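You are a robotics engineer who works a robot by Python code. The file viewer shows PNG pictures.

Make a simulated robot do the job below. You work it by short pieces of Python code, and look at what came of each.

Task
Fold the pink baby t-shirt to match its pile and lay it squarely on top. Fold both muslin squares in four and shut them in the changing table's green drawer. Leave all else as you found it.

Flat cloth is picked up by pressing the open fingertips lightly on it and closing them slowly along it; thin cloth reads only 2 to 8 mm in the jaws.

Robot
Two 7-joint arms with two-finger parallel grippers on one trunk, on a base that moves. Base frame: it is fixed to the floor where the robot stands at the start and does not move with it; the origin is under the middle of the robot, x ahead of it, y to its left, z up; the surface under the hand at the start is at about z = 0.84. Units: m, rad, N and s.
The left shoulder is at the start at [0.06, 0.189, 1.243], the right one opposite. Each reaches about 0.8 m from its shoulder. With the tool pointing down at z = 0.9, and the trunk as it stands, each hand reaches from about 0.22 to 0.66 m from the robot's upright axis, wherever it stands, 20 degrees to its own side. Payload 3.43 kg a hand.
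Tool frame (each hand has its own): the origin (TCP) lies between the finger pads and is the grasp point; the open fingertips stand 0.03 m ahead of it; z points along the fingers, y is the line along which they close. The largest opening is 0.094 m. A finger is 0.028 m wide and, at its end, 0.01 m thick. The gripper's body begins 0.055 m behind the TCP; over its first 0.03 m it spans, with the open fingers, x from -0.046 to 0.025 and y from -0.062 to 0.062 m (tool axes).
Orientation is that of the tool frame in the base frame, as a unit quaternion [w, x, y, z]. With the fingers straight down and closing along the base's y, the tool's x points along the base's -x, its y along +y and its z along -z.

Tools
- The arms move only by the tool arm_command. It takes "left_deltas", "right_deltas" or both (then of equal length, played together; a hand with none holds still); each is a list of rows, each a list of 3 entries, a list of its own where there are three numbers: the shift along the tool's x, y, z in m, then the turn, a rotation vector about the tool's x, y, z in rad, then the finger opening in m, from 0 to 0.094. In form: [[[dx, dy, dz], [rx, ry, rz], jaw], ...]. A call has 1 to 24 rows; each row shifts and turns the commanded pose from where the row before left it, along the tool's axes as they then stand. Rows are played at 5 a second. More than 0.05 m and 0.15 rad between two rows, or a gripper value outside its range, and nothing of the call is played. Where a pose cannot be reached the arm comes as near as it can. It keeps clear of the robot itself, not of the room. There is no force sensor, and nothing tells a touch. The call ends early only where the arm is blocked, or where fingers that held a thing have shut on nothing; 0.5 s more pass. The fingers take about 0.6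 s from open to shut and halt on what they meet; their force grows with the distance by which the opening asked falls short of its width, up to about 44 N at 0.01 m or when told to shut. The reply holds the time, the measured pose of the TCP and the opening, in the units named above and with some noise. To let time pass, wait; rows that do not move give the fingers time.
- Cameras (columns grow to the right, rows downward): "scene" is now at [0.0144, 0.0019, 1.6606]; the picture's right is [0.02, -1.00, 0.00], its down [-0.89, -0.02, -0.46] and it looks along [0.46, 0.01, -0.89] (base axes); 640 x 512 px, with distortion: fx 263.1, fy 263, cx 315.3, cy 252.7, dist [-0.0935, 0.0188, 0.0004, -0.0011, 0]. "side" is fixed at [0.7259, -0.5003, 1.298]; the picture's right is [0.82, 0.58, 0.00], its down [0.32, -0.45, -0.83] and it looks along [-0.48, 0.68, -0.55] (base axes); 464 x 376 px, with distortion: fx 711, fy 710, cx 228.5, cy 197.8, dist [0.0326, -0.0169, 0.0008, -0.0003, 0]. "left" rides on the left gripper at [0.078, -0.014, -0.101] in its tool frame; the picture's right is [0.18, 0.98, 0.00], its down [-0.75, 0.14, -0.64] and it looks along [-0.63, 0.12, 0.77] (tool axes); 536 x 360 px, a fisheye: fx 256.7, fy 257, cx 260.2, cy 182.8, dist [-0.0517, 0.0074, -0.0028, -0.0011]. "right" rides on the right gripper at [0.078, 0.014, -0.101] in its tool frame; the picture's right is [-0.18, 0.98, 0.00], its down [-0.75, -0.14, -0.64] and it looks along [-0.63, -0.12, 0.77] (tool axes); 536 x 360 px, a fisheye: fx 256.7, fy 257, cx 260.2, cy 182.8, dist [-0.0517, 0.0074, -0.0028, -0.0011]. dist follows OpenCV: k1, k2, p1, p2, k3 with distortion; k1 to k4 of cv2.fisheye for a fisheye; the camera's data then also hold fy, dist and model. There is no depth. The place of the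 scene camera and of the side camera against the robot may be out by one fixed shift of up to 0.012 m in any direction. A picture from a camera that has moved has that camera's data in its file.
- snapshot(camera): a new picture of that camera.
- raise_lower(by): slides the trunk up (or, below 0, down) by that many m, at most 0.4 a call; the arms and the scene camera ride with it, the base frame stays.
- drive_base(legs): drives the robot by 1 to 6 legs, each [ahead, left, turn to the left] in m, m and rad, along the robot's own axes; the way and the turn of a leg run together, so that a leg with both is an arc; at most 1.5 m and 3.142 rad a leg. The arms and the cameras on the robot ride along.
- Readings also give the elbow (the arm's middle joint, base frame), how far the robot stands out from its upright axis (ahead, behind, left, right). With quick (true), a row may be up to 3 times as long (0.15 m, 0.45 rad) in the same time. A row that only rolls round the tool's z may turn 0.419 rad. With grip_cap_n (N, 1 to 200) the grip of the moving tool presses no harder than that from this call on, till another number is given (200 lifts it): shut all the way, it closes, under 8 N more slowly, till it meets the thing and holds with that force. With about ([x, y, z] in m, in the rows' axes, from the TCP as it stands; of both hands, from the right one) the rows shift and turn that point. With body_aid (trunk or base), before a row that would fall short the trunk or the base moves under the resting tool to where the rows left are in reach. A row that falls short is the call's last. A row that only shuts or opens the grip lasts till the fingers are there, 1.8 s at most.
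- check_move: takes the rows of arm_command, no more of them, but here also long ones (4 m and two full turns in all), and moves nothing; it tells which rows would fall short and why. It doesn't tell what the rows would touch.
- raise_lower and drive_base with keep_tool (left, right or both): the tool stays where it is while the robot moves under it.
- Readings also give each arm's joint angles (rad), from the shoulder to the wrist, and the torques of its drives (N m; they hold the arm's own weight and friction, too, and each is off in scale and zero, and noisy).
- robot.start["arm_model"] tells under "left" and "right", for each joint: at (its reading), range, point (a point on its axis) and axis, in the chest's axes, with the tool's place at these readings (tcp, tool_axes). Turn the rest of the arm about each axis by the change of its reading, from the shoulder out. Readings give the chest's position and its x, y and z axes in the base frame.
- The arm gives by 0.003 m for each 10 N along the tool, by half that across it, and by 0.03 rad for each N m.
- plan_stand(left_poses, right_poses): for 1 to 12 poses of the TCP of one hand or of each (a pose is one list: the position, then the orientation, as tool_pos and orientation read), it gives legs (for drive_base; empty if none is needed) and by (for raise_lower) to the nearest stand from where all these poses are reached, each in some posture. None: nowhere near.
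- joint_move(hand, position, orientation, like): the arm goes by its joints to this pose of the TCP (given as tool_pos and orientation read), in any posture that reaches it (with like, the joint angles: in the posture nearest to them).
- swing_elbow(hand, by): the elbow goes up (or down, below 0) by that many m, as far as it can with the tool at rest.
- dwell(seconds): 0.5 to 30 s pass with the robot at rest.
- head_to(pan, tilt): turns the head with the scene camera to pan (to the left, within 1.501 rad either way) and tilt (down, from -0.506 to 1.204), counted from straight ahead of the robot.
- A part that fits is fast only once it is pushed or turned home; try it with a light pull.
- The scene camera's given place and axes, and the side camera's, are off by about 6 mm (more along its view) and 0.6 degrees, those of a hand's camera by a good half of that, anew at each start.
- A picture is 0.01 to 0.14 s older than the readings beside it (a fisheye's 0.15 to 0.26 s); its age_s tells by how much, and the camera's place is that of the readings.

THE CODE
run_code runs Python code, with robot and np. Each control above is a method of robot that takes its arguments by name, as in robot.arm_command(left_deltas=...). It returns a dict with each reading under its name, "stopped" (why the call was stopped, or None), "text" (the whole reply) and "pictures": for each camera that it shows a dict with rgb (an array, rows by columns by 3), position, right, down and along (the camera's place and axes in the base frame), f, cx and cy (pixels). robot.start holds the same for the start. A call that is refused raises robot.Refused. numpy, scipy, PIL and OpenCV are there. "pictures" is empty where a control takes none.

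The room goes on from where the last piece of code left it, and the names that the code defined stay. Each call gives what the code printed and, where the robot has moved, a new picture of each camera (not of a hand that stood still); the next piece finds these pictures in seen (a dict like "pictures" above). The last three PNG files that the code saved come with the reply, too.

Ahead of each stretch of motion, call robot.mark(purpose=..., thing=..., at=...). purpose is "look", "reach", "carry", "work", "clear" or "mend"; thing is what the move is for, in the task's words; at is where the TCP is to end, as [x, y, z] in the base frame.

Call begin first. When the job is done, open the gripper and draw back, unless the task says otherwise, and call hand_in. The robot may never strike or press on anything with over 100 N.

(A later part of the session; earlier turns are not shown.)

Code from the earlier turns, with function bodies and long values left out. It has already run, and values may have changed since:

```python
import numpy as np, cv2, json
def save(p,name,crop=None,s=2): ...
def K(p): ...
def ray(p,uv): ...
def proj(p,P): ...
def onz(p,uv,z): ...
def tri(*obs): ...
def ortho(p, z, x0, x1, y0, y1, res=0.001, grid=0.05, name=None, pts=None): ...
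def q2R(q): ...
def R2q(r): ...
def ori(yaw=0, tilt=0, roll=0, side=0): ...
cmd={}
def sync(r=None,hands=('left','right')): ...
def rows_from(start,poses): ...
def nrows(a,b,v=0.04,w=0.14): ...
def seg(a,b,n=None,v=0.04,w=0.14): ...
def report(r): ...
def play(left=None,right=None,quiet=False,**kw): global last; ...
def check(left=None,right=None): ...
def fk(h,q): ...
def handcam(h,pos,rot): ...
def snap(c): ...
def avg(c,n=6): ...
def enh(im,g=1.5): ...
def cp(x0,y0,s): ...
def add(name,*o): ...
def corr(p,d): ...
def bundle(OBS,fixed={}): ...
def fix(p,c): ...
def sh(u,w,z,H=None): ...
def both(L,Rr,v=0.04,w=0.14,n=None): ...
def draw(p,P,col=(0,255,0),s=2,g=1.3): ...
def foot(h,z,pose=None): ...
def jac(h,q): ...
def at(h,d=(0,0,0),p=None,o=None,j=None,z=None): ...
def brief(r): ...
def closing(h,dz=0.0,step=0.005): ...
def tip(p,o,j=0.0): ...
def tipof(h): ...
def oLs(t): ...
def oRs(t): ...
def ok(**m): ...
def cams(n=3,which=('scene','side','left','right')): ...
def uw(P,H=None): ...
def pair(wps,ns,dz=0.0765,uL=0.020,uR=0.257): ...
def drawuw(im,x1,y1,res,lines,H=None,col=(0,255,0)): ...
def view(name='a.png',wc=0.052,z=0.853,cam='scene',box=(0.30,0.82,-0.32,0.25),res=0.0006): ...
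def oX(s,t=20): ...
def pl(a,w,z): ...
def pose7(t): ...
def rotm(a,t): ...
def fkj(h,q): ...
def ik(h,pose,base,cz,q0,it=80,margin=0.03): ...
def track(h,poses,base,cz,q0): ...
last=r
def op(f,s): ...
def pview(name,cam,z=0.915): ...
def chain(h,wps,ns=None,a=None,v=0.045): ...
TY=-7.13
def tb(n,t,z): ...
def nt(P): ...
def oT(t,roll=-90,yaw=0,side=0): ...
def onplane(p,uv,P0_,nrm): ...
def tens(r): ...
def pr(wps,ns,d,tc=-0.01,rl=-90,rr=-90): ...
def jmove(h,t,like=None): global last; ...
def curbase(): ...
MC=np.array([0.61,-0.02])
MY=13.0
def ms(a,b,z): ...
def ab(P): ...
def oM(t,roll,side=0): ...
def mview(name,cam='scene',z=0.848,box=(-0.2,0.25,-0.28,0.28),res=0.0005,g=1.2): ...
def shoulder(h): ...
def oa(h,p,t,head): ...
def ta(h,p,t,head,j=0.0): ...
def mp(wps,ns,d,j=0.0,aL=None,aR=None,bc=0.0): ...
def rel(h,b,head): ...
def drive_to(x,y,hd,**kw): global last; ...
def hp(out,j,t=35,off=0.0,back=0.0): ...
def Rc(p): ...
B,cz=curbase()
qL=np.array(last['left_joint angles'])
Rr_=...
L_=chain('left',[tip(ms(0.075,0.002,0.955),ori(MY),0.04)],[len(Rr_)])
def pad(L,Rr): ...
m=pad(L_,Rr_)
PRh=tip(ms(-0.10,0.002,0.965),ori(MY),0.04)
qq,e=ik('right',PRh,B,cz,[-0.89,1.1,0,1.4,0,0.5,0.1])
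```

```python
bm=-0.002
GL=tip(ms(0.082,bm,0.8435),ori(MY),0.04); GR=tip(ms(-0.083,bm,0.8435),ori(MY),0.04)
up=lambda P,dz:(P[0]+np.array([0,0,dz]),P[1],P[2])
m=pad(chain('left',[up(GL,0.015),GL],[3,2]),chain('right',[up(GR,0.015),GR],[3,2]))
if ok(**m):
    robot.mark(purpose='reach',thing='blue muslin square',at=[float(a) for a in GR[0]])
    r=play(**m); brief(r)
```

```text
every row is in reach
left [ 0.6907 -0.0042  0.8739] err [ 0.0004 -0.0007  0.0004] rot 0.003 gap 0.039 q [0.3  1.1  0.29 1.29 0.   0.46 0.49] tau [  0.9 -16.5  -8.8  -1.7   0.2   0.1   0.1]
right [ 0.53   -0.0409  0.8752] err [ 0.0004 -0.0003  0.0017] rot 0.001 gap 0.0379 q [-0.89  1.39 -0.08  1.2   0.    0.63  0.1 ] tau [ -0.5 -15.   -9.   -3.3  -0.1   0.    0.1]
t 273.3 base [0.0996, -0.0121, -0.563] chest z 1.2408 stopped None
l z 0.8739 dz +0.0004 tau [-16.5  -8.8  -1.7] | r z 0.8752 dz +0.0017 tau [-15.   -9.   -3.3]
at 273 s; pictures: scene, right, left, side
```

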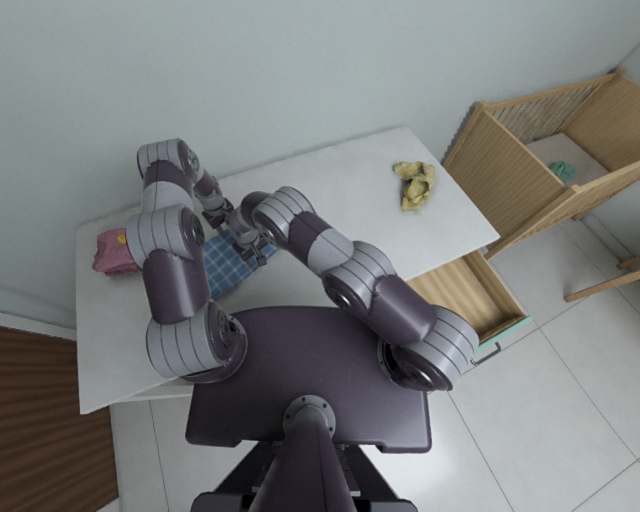

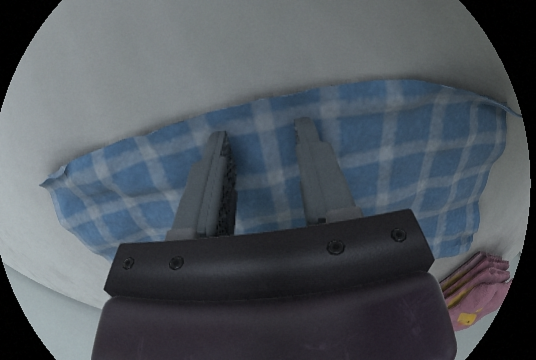

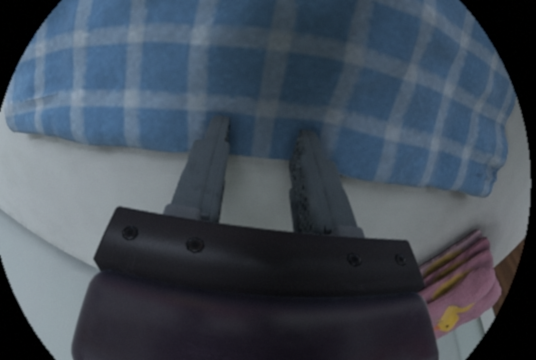

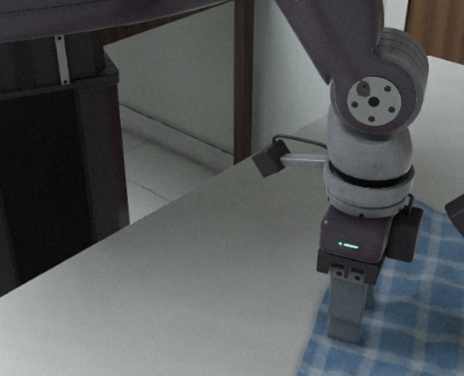

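```python
robot.mark(purpose='work',thing='blue muslin square',at=[float(a) for a in GR[0]+[0,0,0.05]])
r=play(**pad(closing('left',-0.001),closing('right',0.0003)),quiet=True); print(r['left_finger_gap'],r['right_finger_gap']); brief(r)
r=play(**both(at('left',d=(0,0,0.06)),at('right',d=(0,0,0.06)),n=3))
```

```text
0.0 0.0092
l z 0.8728 dz +0.0003 tau [-16.1  -8.4  -1.5] | r z 0.8753 dz +0.0015 tau [-15.3  -8.8  -3.2]
left [ 0.6912 -0.0043  0.9332] err [ 0.0009 -0.0008  0.0007] rot 0.006 gap 0.0 q [0.3  0.94 0.28 1.39 0.   0.53 0.49] tau [  1.2 -15.7  -9.3  -2.1   0.2   0.1   0. ]
right [ 0.5293 -0.0408  0.9338] err [-0.0003 -0.0002  0.    ] rot 0.002 gap 0.0092 q [-0.89  1.23 -0.08  1.31  0.    0.68  0.1 ] tau [ -0.7 -16.2  -9.9  -4.   -0.1   0.    0. ]
t 286.8 base [0.0996, -0.0121, -0.563] chest z 1.2407 stopped None
at 287 s; pictures: scene, right, left, side
```

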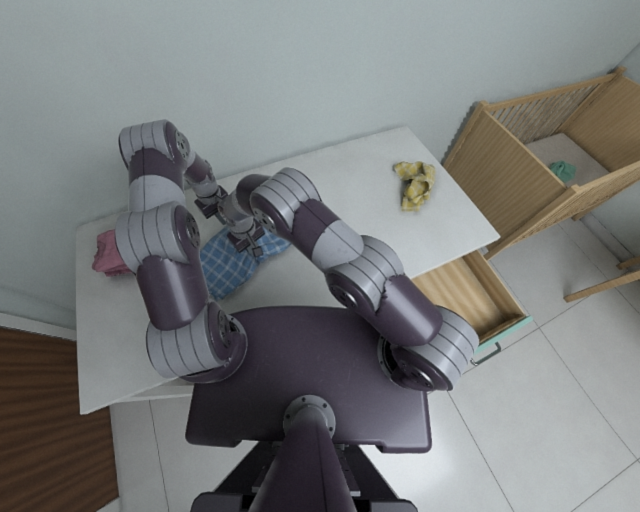

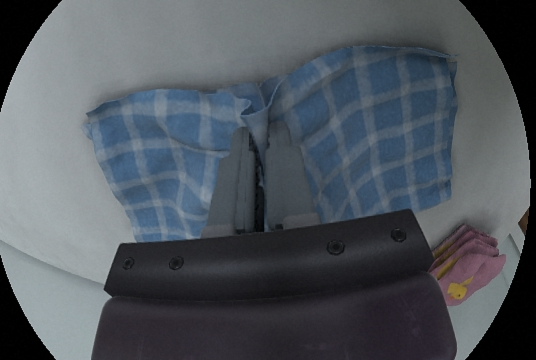

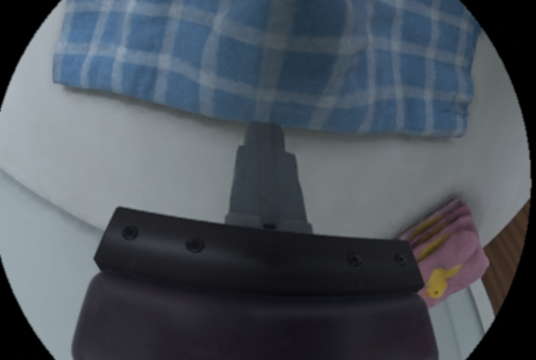

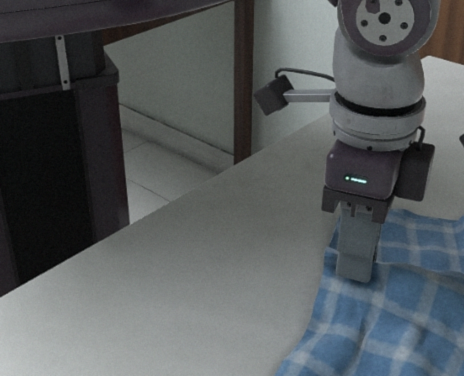

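```python
C=cams(3)
save(enh(C['right']['rgb'],1.4),'r.png',(150,20,400,240),4)
save(enh(C['side']['rgb'],1.3),'d.png',(240,170,464,376),4)
mview('b.png','left',z=0.849,box=(-0.05,0.15,-0.26,0.26))
```

```text
at 287 s; pictures: r.png, d.png, b.png
```

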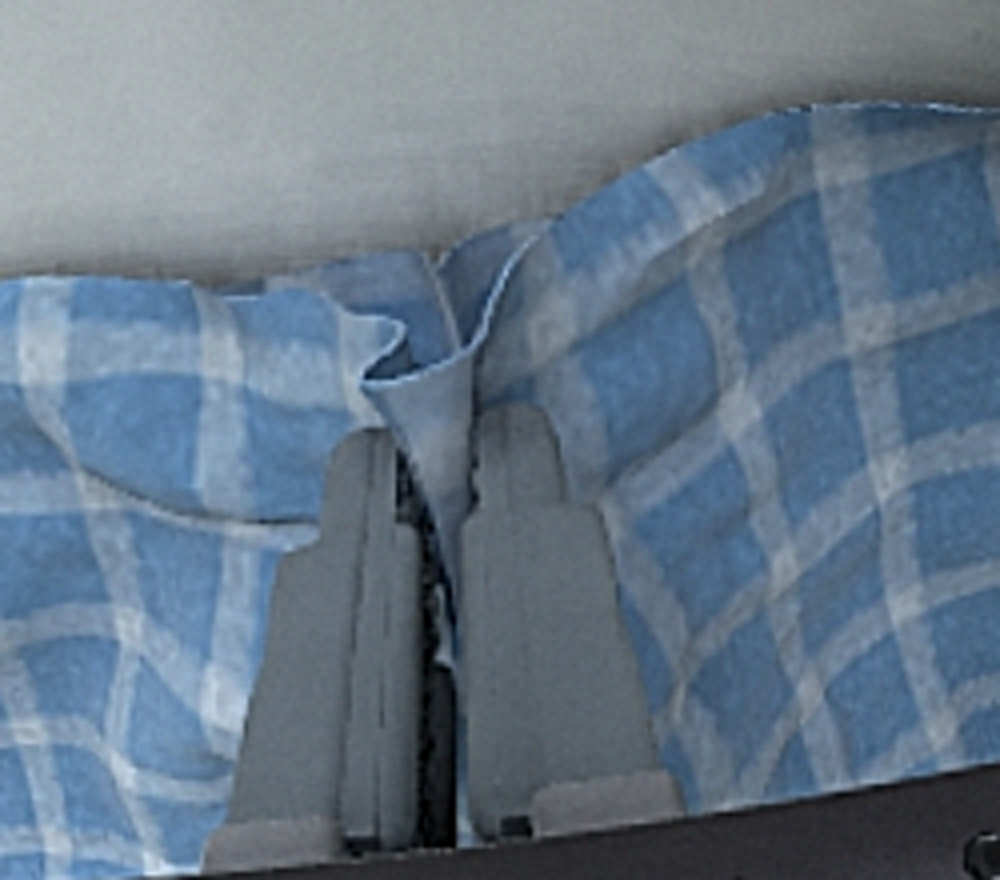

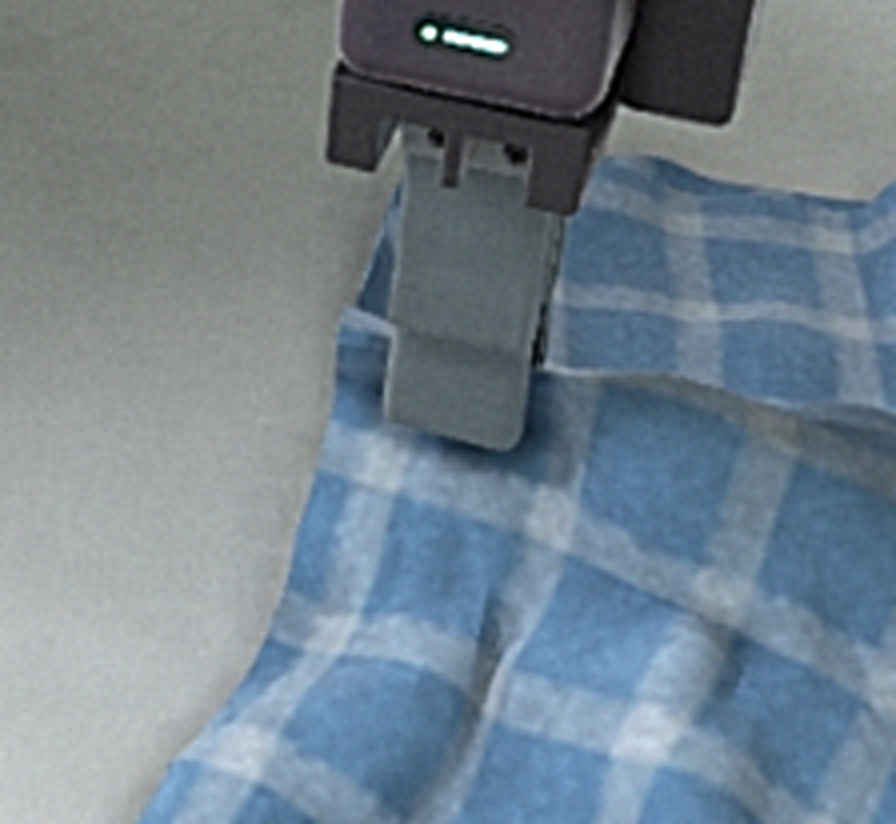

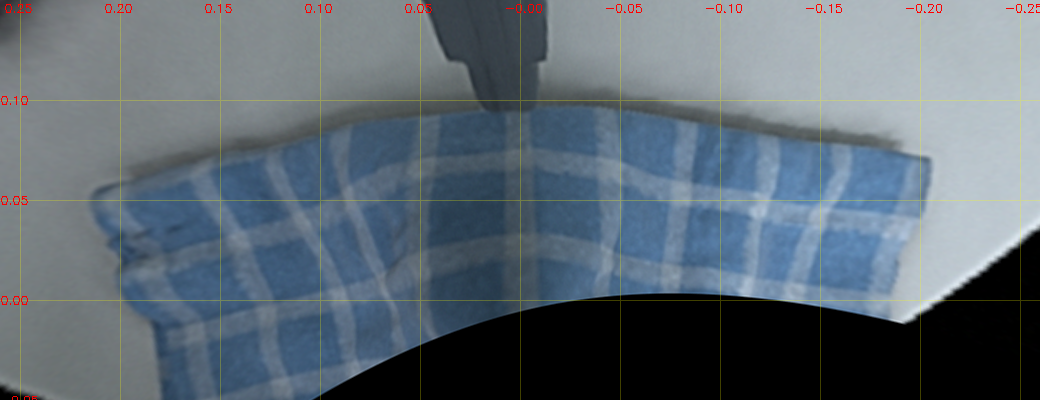

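```python
GL=tip(ms(0.079,0.0,0.8400),ori(MY),0.04)
robot.mark(purpose='mend',thing='blue muslin square',at=[float(a) for a in GL[0]])
r=play(left=chain('left',[(GL[0]+[0,0,0.04],GL[1],0.03),up(GL,0.015),GL],[2,2,2])); brief(r)
```

```text
left [ 0.6876 -0.003   0.8721] err [ 0.0006 -0.0008  0.0021] rot 0.003 gap 0.0399 q [0.3  1.09 0.3  1.29 0.   0.45 0.49] tau [  0.6 -13.5  -7.   -0.9   0.3  -0.2   0. ]
right [ 0.5293 -0.0408  0.9338] err [-0.0003 -0.0002  0.    ] rot 0.001 gap 0.0092 q [-0.89  1.23 -0.08  1.31  0.    0.68  0.1 ] tau [ -0.6 -16.3  -9.9  -3.8  -0.1   0.3   0. ]
t 288.2 base [0.0996, -0.0121, -0.563] chest z 1.2409 stopped None
l z 0.8721 dz +0.0021 tau [-13.5  -7.   -0.9] | r z 0.9338 dz +0.0000 tau [-16.3  -9.9  -3.8]
at 288 s; pictures: scene, left, side
```

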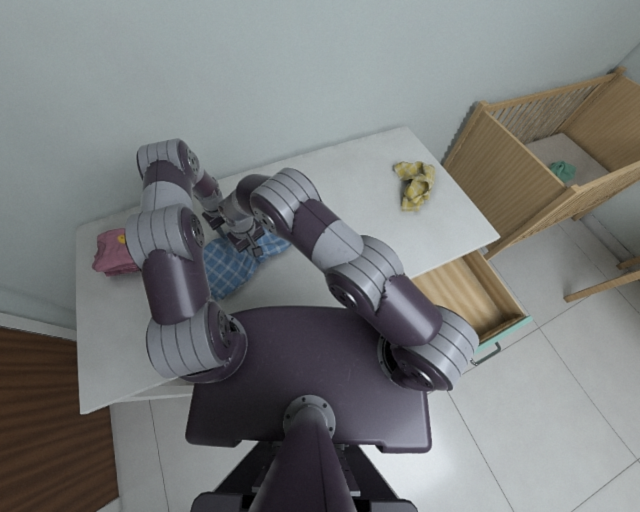

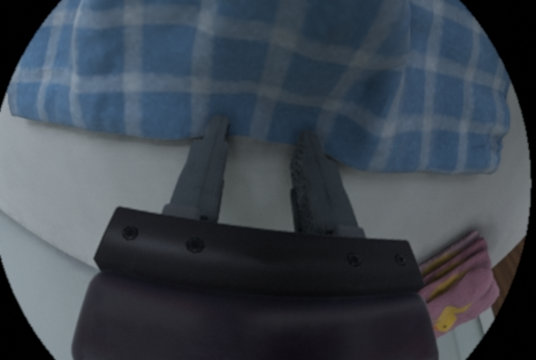

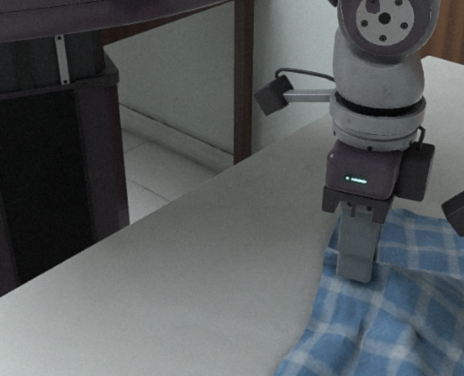

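```python
p=fix(seen['left'],'left'); print('edge',[np.round(ab(x),3) for x in onz(p,[(260,141),(100,132),(430,172)],0.847)])
robot.mark(purpose='work',thing='blue muslin square',at=[float(a) for a in GL[0]+[0,0,0.25]])
r=play(left=closing('left',0.0002,step=0.007)[:-1],quiet=True); print(r['left_finger_gap'],r['right_finger_gap']); brief(r)
if r['left_finger_gap']>0.0008:
    L_=chain('left',[tip(ms(0.079,0,0.905),ori(MY)),tip(ms(0.02,-0.05,1.085),ori(MY))],[3,6])
    Rr_=chain('right',[tip(ms(-0.083,-0.002,0.905),ori(MY)),tip(ms(-0.142,-0.052,1.085),ori(MY))],[3,6])
    m=pad(L_,Rr_)
    if ok(**m): r=play(**m)
```

```text
edge [array([[0.076, 0.   , 0.847]]), array([[ 0.083, -0.104,  0.847]]), array([[0.072, 0.13 , 0.847]])]
0.0022 0.0092
l z 0.8722 dz +0.0020 tau [-13.8  -6.9  -0.6] | r z 0.9336 dz -0.0002 tau [-16.7  -9.6  -3.5]
every row is in reach
left [ 0.6401 -0.0644  1.1154] err [-0.0006 -0.0002  0.0004] rot 0.006 gap 0.0022 q [0.13 0.5  0.21 1.61 0.   0.82 0.66] tau [  1.1 -13.1  -8.6  -3.3   0.2   0.1   0. ]
right [ 0.483  -0.1024  1.1156] err [-0.0003  0.0002  0.0006] rot 0.002 gap 0.009 q [-0.79  0.69 -0.09  1.7  -0.    0.84  0.  ] tau [ -0.8 -13.7  -8.9  -4.2  -0.1   0.    0. ]
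t 298.6 base [0.0996, -0.0121, -0.563] chest z 1.2408 stopped None
at 299 s; pictures: scene, right, left, side
```

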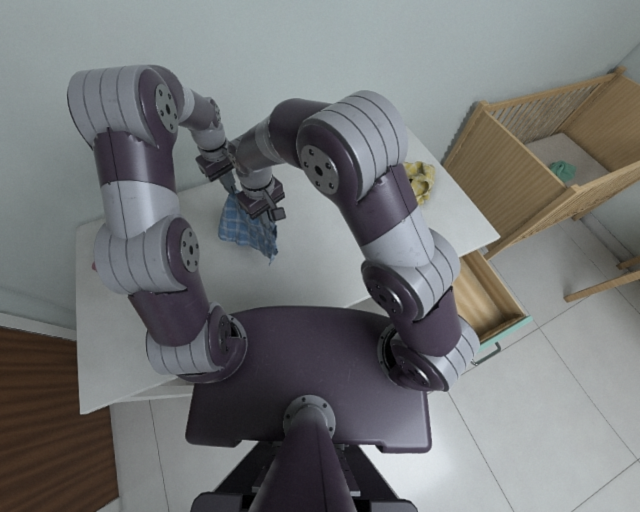

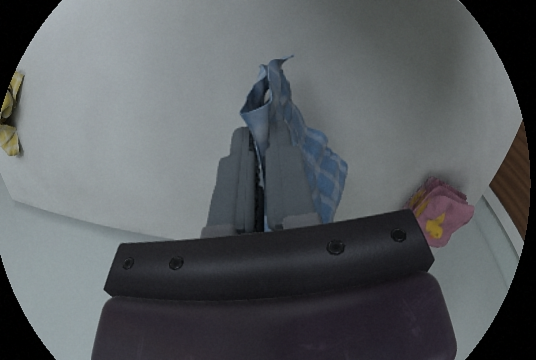

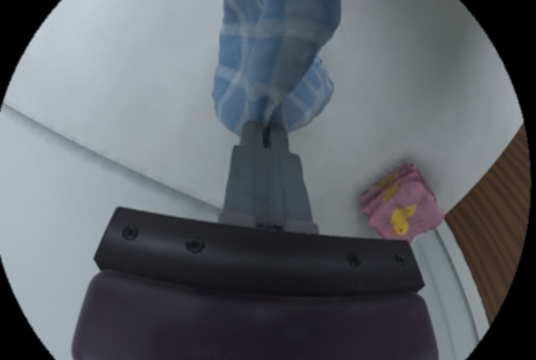

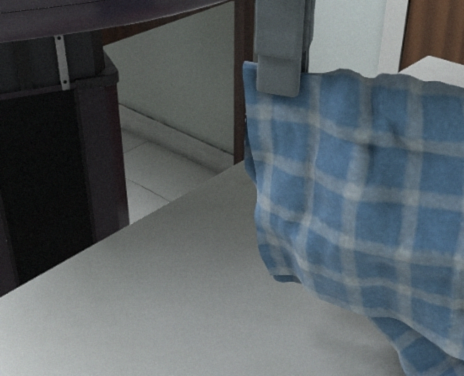

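```python
C=cams(3)
save(enh(C['scene']['rgb'],1.3),'s.png',(180,140,320,280),6)
save(enh(C['side']['rgb'],1.3),'d.png',(200,0,464,376),3)
B,cz=curbase()
qL=np.array(last['left_joint angles']); qR=np.array(last['right_joint angles'])
for (bn,bt,hd) in ((-0.2,-0.12,-80),(-0.19,-0.13,-85),(-0.2,-0.15,-75)):
    P=tb(bn,bt,0); Bd=[P[0],P[1],np.radians(TY+hd)]
    print('stand',bn,bt,hd,np.round(Bd,3))
    for t_,z_ in ((-0.60,1.085),(-0.76,1.0),(-0.745,0.905),(-0.53,0.72)):
        a,e=ik('left',tip(tb(-0.075,t_,z_),ori(TY)),Bd,cz,qL); b,e2=ik('right',tip(tb(-0.237,t_,z_),ori(TY)),Bd,cz,qR)
        print('  ',t_,z_,np.round(a,2),round(e,4),np.round(b,2),round(e2,4))
```

```text
stand -0.2 -0.12 -80 [ 0.058 -0.094 -1.521]
   -0.6 1.085 [-0.33  0.62  0.16  1.45  0.    0.91  1.73] 0.0 [-0.16  0.61 -0.06  1.82  0.    0.77 -1.23] 0.0002
   -0.76 1.0 [-0.29  1.34 -0.27  0.99  0.    0.93  1.69] 0.0412 [-0.07  1.32 -0.4   1.23  0.    0.93 -1.33] 0.0166
   -0.745 0.905 [-0.29  1.45 -0.02  0.7   0.    0.93  1.69] 0.0272 [-0.08  1.43 -0.15  0.95  0.    0.92 -1.32] 0.0
   -0.53 0.72 [-0.36  1.35  0.41  1.17  0.    0.21  1.75] 0.0 [-0.23  1.43  0.16  1.54 -0.19  0.   -0.98] 0.0002
stand -0.19 -0.13 -85 [ 0.067 -0.105 -1.608]
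   -0.6 1.085 [-0.27  0.54  0.2   1.56  0.    0.85  1.75] 0.0 [-0.24  0.62 -0.07  1.81  0.    0.78 -1.25] 0.0002
   -0.76 1.0 [-0.22  1.32 -0.32  1.11  0.    0.93  1.7 ] 0.0293 [-0.15  1.35 -0.42  1.21  0.    0.93 -1.33] 0.0184
   -0.745 0.905 [-0.22  1.42 -0.03  0.79  0.    0.93  1.71] 0.0132 [-0.16  1.48 -0.22  0.95  0.    0.93 -1.33] 0.0013
   -0.53 0.72 [-0.3   1.31  0.45  1.26  0.01  0.12  1.78] 0.0001 [-0.3   1.5   0.02  1.61 -0.1   0.01 -1.08] 0.0002
stand -0.2 -0.15 -75 [ 0.054 -0.124 -1.433]
   -0.6 1.085 [-0.43  0.58  0.18  1.5   0.    0.88  1.73] 0.0 [-0.09  0.48 -0.02  2.01  0.    0.68 -1.22] 0.0001
   -0.76 1.0 [-0.38  1.38 -0.39  1.1   0.    0.93  1.69] 0.0356 [ 0.01  1.09 -0.12  1.28 -0.    0.9  -1.32] 0.0001
   -0.745 0.905 [-0.39  1.42  0.01  0.71  0.    0.93  1.7 ] 0.0198 [ 0.01  1.23 -0.06  1.28 -0.    0.7  -1.31] 0.0001
   -0.53 0.72 [-0.46  1.33  0.43  1.22  0.    0.17  1.76] 0.0 [-0.17  1.35  0.3   1.63 -0.   -0.14 -1.13] 0.0
at 299 s; pictures: s.png, d.png
```

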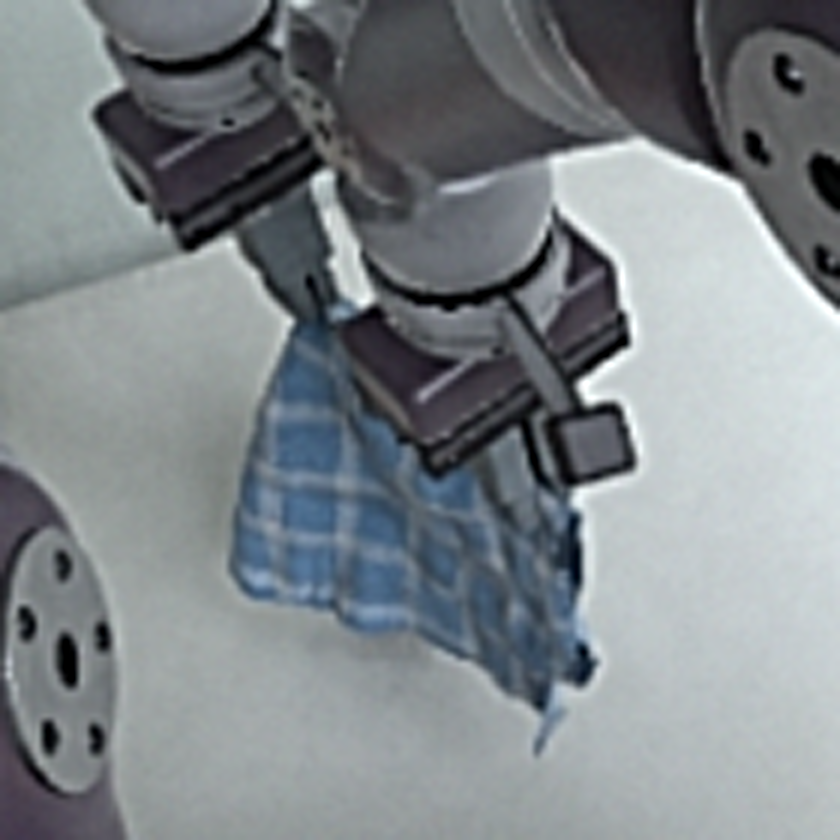

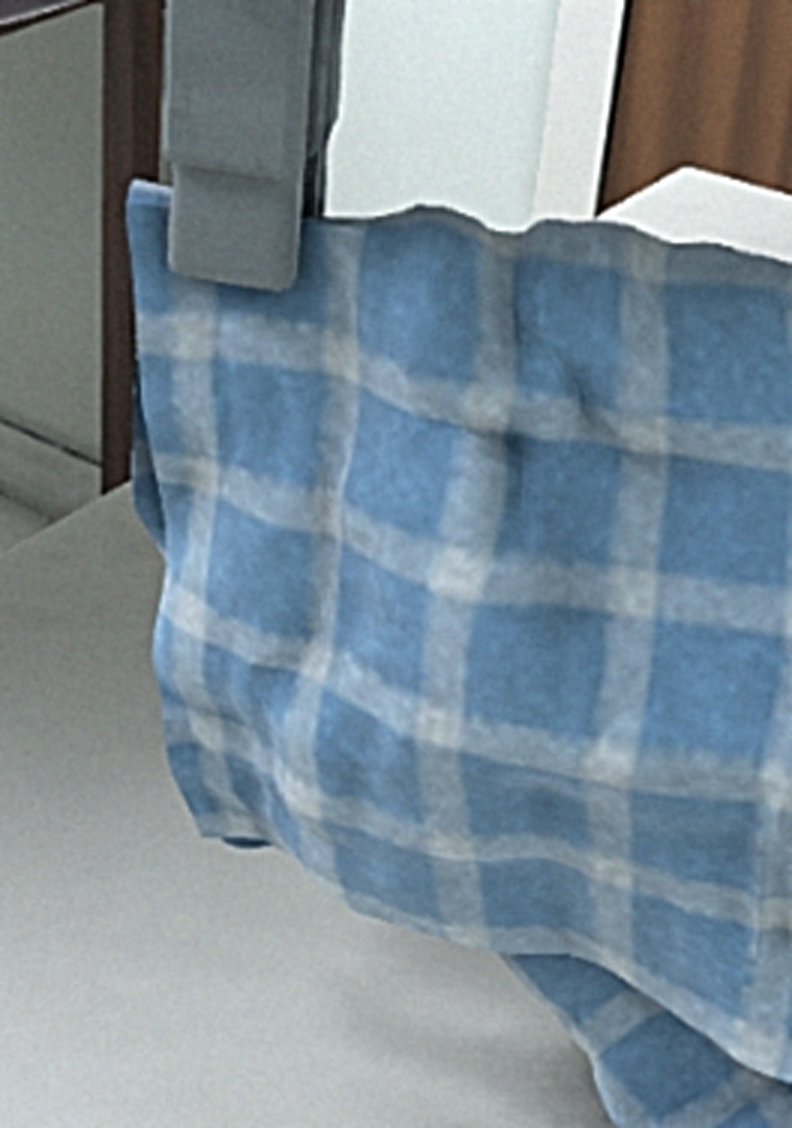

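```python
f_=cp(180,140,6); g_=cp(200,0,3)
save(enh(C['right']['rgb'],1.4),'r.png',(190,30,400,250),4)
save(enh(C['left']['rgb'],1.4),'l.png',(170,0,380,200),4)
for z in (0.86,0.88,0.90,0.92):
    print(z,'scene far-bottom',ab(onz(C['scene'],[f_(240,592)],z)).round(3),'near-bottom',ab(onz(C['scene'],[f_(540,750),f_(585,680)],z)).round(3).tolist(),'side near-bottom',ab(onz(C['side'],[g_(205,835),g_(780,1075),g_(610,1120),g_(510,960)],z)).round(3).tolist())
print(ab(tipof('left')),ab(tipof('right')))
```

```text
0.86 scene far-bottom [[0.066 0.043 0.86 ]] near-bottom [[-0.133, -0.022, 0.86], [-0.117, -0.068, 0.86]] side near-bottom [[-0.16, 0.004, 0.86], [0.02, -0.033, 0.86], [-0.02, -0.067, 0.86], [-0.058, -0.016, 0.86]]
0.88 scene far-bottom [[0.052 0.045 0.88 ]] near-bottom [[-0.142, -0.018, 0.88], [-0.126, -0.063, 0.88]] side near-bottom [[-0.153, -0.019, 0.88], [0.02, -0.054, 0.88], [-0.019, -0.086, 0.88], [-0.056, -0.038, 0.88]]
0.9 scene far-bottom [[0.038 0.047 0.9  ]] near-bottom [[-0.151, -0.015, 0.9], [-0.136, -0.058, 0.9]] side near-bottom [[-0.145, -0.042, 0.9], [0.019, -0.075, 0.9], [-0.018, -0.106, 0.9], [-0.053, -0.06, 0.9]]
0.92 scene far-bottom [[0.024 0.049 0.92 ]] near-bottom [[-0.16, -0.011, 0.92], [-0.145, -0.054, 0.92]] side near-bottom [[-0.138, -0.065, 0.92], [0.018, -0.096, 0.92], [-0.017, -0.126, 0.92], [-0.05, -0.082, 0.92]]
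[[ 0.02  -0.05   1.085]] [[-0.142 -0.052  1.085]]
at 299 s; pictures: r.png, l.png
```

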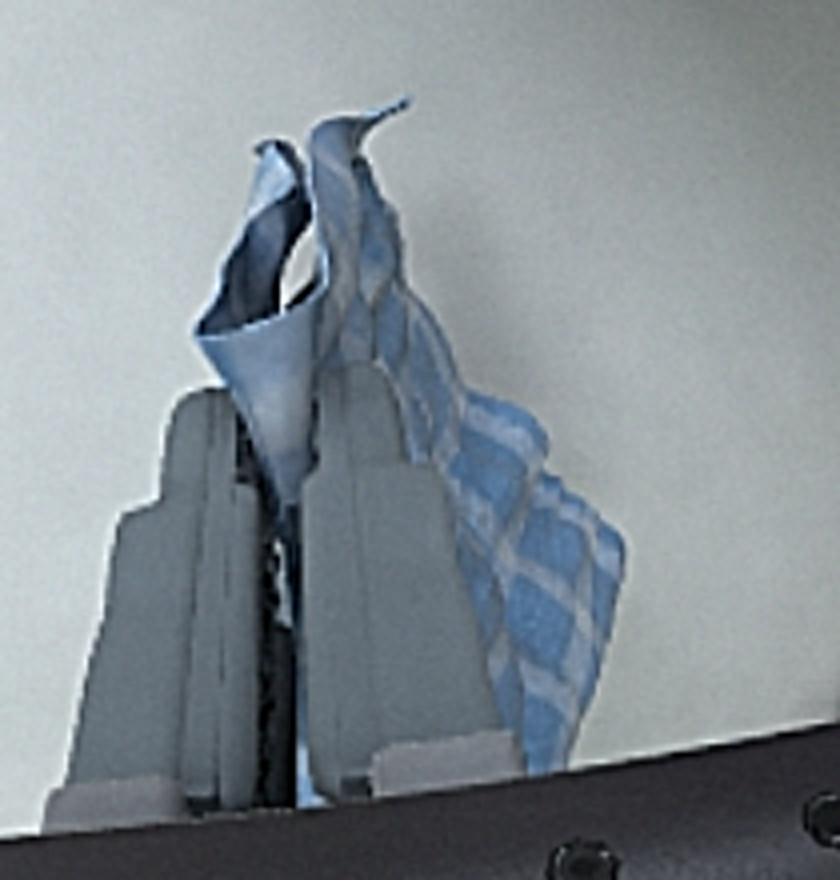

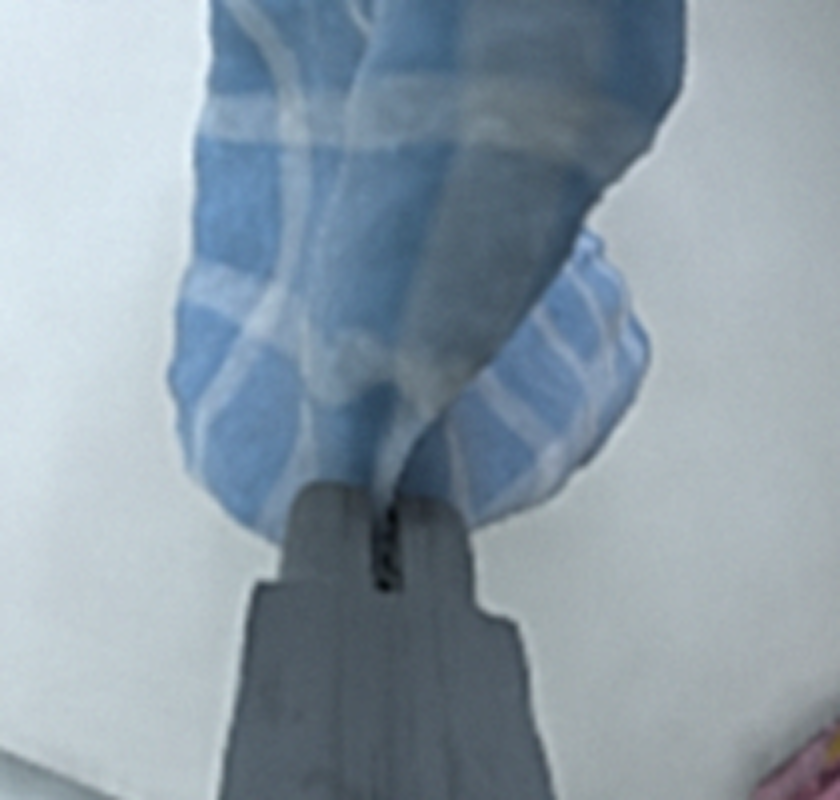

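```python
m=both(tip(ms(-0.07,-0.05,1.10),ori(MY)),tip(ms(-0.236,-0.052,1.10),ori(MY)),n=4)
if ok(**m):
    robot.mark(purpose='carry',thing='blue muslin square',at=[float(a) for a in m['right'][-1][0]])
    r=play(**m)
C=cams(3)
save(enh(C['side']['rgb'],1.3),'d.png',None,2)
save(enh(C['scene']['rgb'],1.3),'s.png',(180,160,340,320),5)
```

```text
every row is in reach
left [ 0.5528 -0.0847  1.1301] err [-0.0002 -0.0002  0.0001] rot 0.007 gap 0.0022 q [-0.02  0.27  0.27  1.86  0.01  0.74  0.81] tau [  0.8 -11.   -8.2  -2.9   0.2   0.1   0. ]
right [ 0.3922 -0.1237  1.1307] err [0.0005 0.0001 0.0007] rot 0.002 gap 0.009 q [-0.79  0.4  -0.02  2.07  0.    0.7   0.  ] tau [ -0.5 -10.   -7.5  -3.9  -0.1   0.    0. ]
t 301.0 base [0.0996, -0.0121, -0.563] chest z 1.2408 stopped None
at 302 s; pictures: scene, right, left, side, d.png, s.png
```

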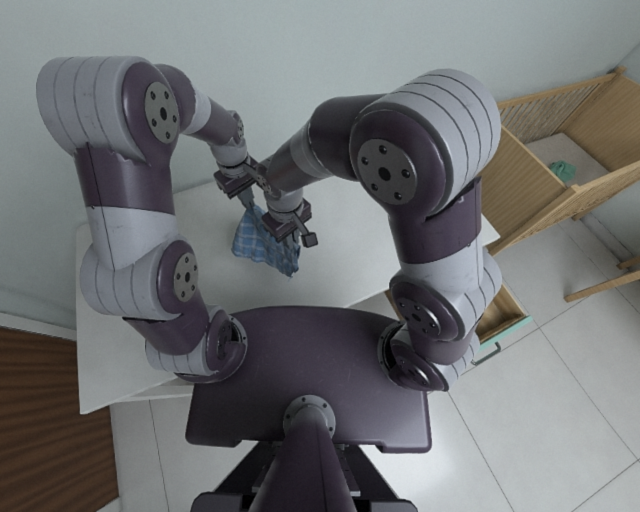

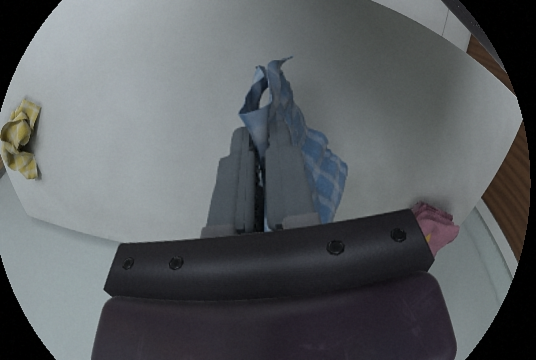

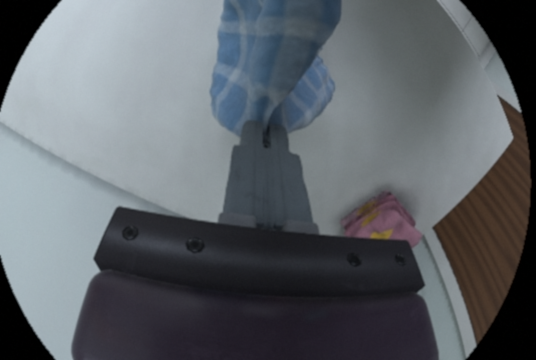

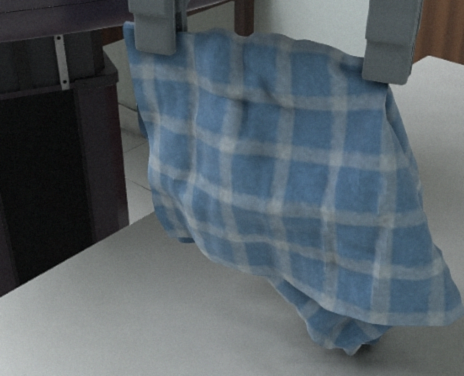

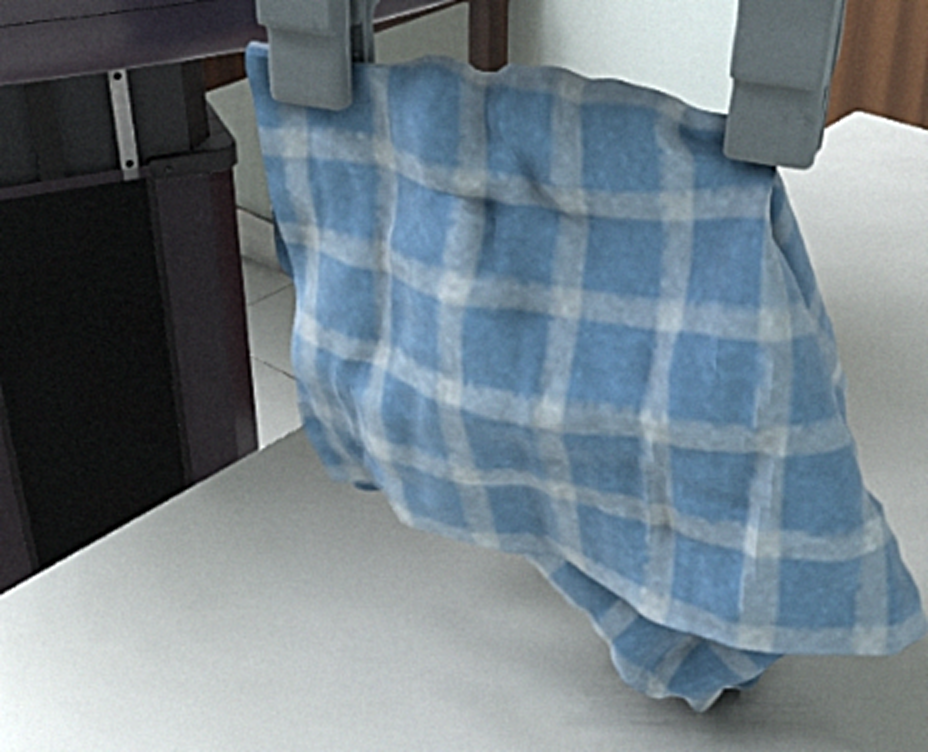

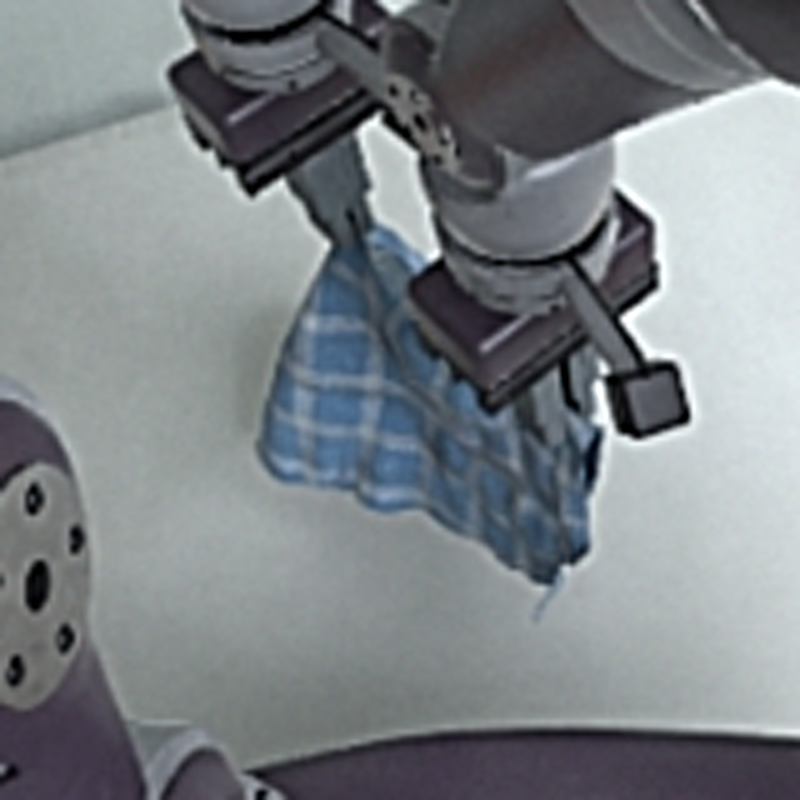

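```python
MC_old,MY_old=MC.copy(),MY
MC=np.array([0.44,-0.279]); MY=-10
print(ab(tipof('left')),ab(tipof('right')))
def pr(wps,ns,aL=0.166,aR=0.0):
    L=chain('left',[ta('left',ms(aL,w[0],w[1]),w[2],MY,w[3]) for w in wps],ns)
    Rr=chain('right',[ta('right',ms(aR,w[0],w[1]),0,MY,w[3]) for w in wps],ns)
    return pad(L,Rr)
m=pr([(0.215,1.08,3,0),(0.17,1.035,5,0),(-0.01,0.88,8,0),(-0.035,0.853,8,0)],[4,2,7,2])
print(len(m['left']),ok(**m))
B,cz=curbase(); qL=np.array(last['left_joint angles']); qR=np.array(last['right_joint angles'])
for (a,e),(b,e2) in list(zip(track('left',m['left'],B,cz,qL),track('right',m['right'],B,cz,qR)))[::2]: print(np.round(a,2),round(e,4),np.round(b,2),round(e2,4))
```

```text
[[0.0775 0.2112 1.1   ]] [[-0.0745  0.1445  1.1   ]]
every row is in reach
15 True
[-0.01  0.34  0.26  1.79 -0.    0.74  0.7 ] 0.0 [-0.81  0.47 -0.03  1.98  0.    0.71  0.12] 0.0
[ 0.04  0.46  0.24  1.66 -0.    0.76  0.45] 0.0 [-0.85  0.62 -0.06  1.79  0.    0.79  0.36] 0.0
[0.01 0.56 0.24 1.57 0.   0.7  0.38] 0.0 [-0.82  0.71 -0.05  1.73  0.    0.75  0.43] 0.0
[-0.08  0.68  0.26  1.49  0.    0.61  0.47] 0.0 [-0.71  0.73  0.01  1.8   0.    0.6   0.32] 0.0
[-0.18  0.84  0.26  1.36  0.    0.58  0.56] 0.0 [-0.59  0.79  0.07  1.82  0.    0.46  0.2 ] 0.0
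[-0.26  1.02  0.22  1.19  0.    0.58  0.64] 0.0 [-0.47  0.88  0.11  1.8   0.    0.35  0.08] 0.0
[-0.33  1.26  0.15  0.96 -0.    0.63  0.72] 0.0 [-0.34  0.99  0.14  1.74  0.    0.28 -0.05] 0.0
[-0.36  1.43  0.08  0.78  0.    0.71  0.75] 0.0 [-0.28  1.07  0.14  1.68  0.    0.25 -0.11] 0.0
at 302 s; pictures: scene, side
```

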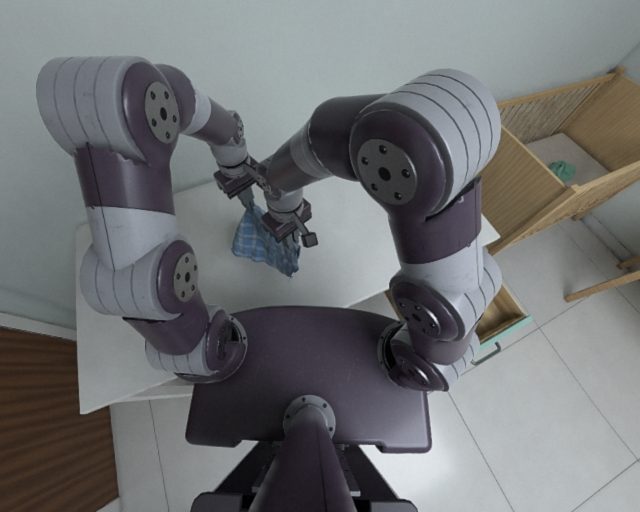

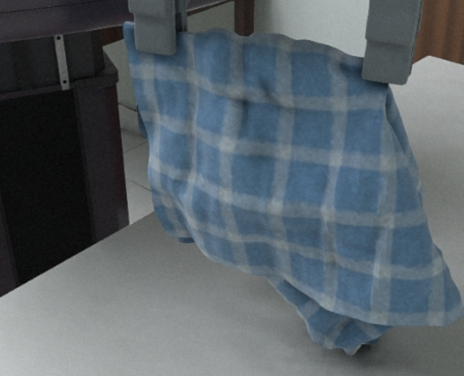

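```python
def pr(wps,ns,aL=0.167,aR=0.0):
    L=chain('left',[ta('left',ms(aL,w[0],w[1]),w[2],MY,w[3]) for w in wps],ns)
    Rr=chain('right',[ta('right',ms(aR,w[0],w[1]),w[2]*0.55,MY,w[3]) for w in wps],ns)
    return pad(L,Rr)
m=pr([(0.215,1.08,3,0),(0.17,1.035,5,0),(-0.01,0.88,8,0),(-0.035,0.854,8,0)],[4,2,7,2])
if ok(**m):
    robot.mark(purpose='mend',thing='blue muslin square',at=[float(a) for a in m['right'][-1][0]])
    r=play(**m)
C=cams(3)
save(enh(C['side']['rgb'],1.3),'d.png',None,2)
mview('a.png','scene',z=0.849,box=(-0.12,0.3,-0.12,0.3))
```

```text
every row is in reach
left [ 0.5965 -0.3404  0.8847] err [ 0.0006 -0.0013  0.001 ] rot 0.003 gap 0.0022 q [-0.36  1.4   0.1   0.78  0.    0.7   0.75] tau [  1.  -18.4 -10.3  -3.9   0.2  -0.1   0. ]
right [ 0.4321 -0.3129  0.8841] err [ 0.0004 -0.0001  0.0002] rot 0.004 gap 0.0092 q [-0.29  1.    0.22  1.72  0.01  0.12 -0.11] tau [ -0.9 -13.6  -8.1  -1.9  -0.1  -0.    0. ]
t 305.8 base [0.0996, -0.0121, -0.563] chest z 1.2408 stopped None
at 306 s; pictures: scene, right, left, side, d.png, a.png
```

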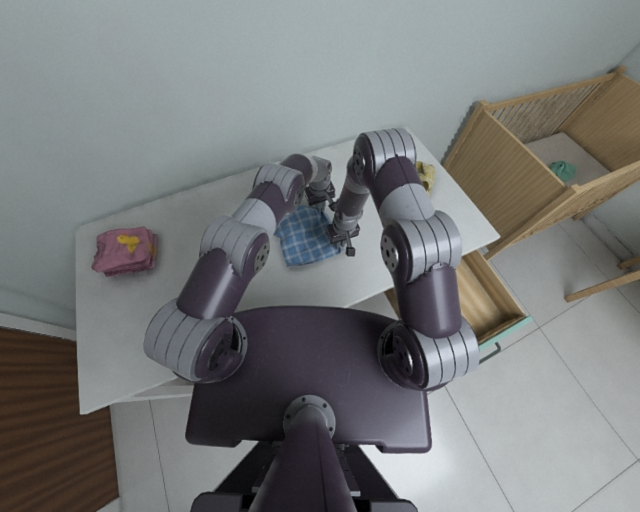

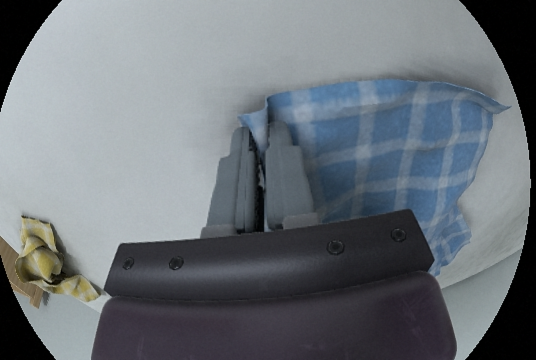

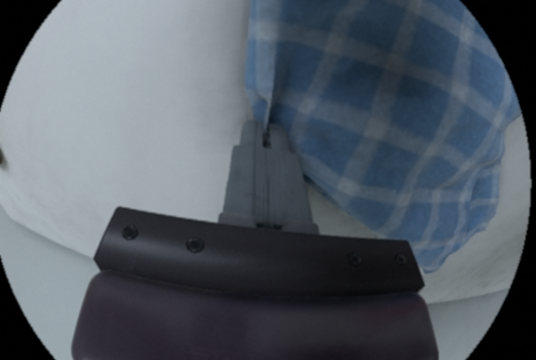

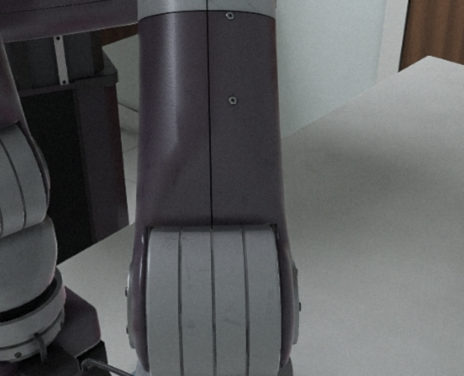

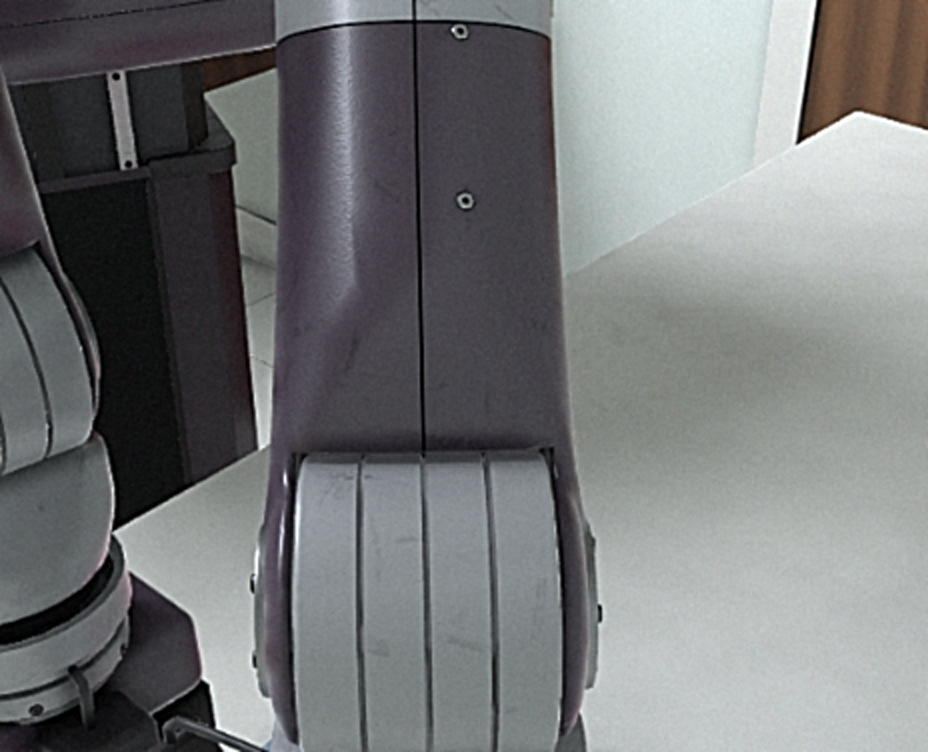

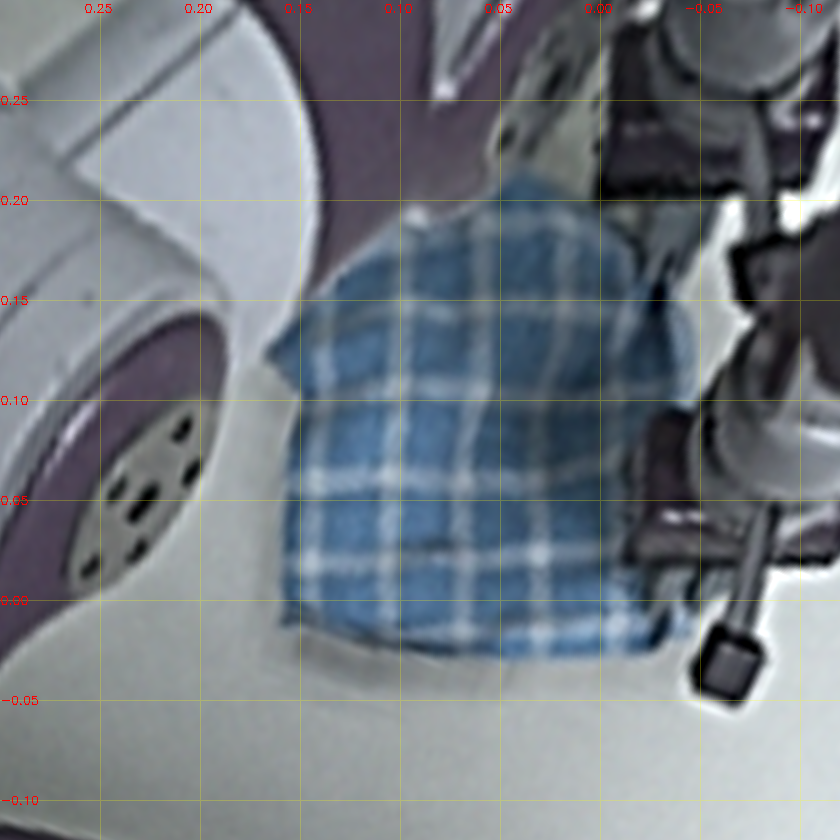

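```python
save(enh(C['right']['rgb'],1.2),'r.png',(220,50,536,290),4)
mview('a.png','right',z=0.848,box=(-0.07,0.15,-0.08,0.24),res=0.0003)
save(enh(C['scene']['rgb'],1.3),'s.png',(260,190,370,280),9)
```

```text
at 306 s; pictures: r.png, a.png, s.png
```

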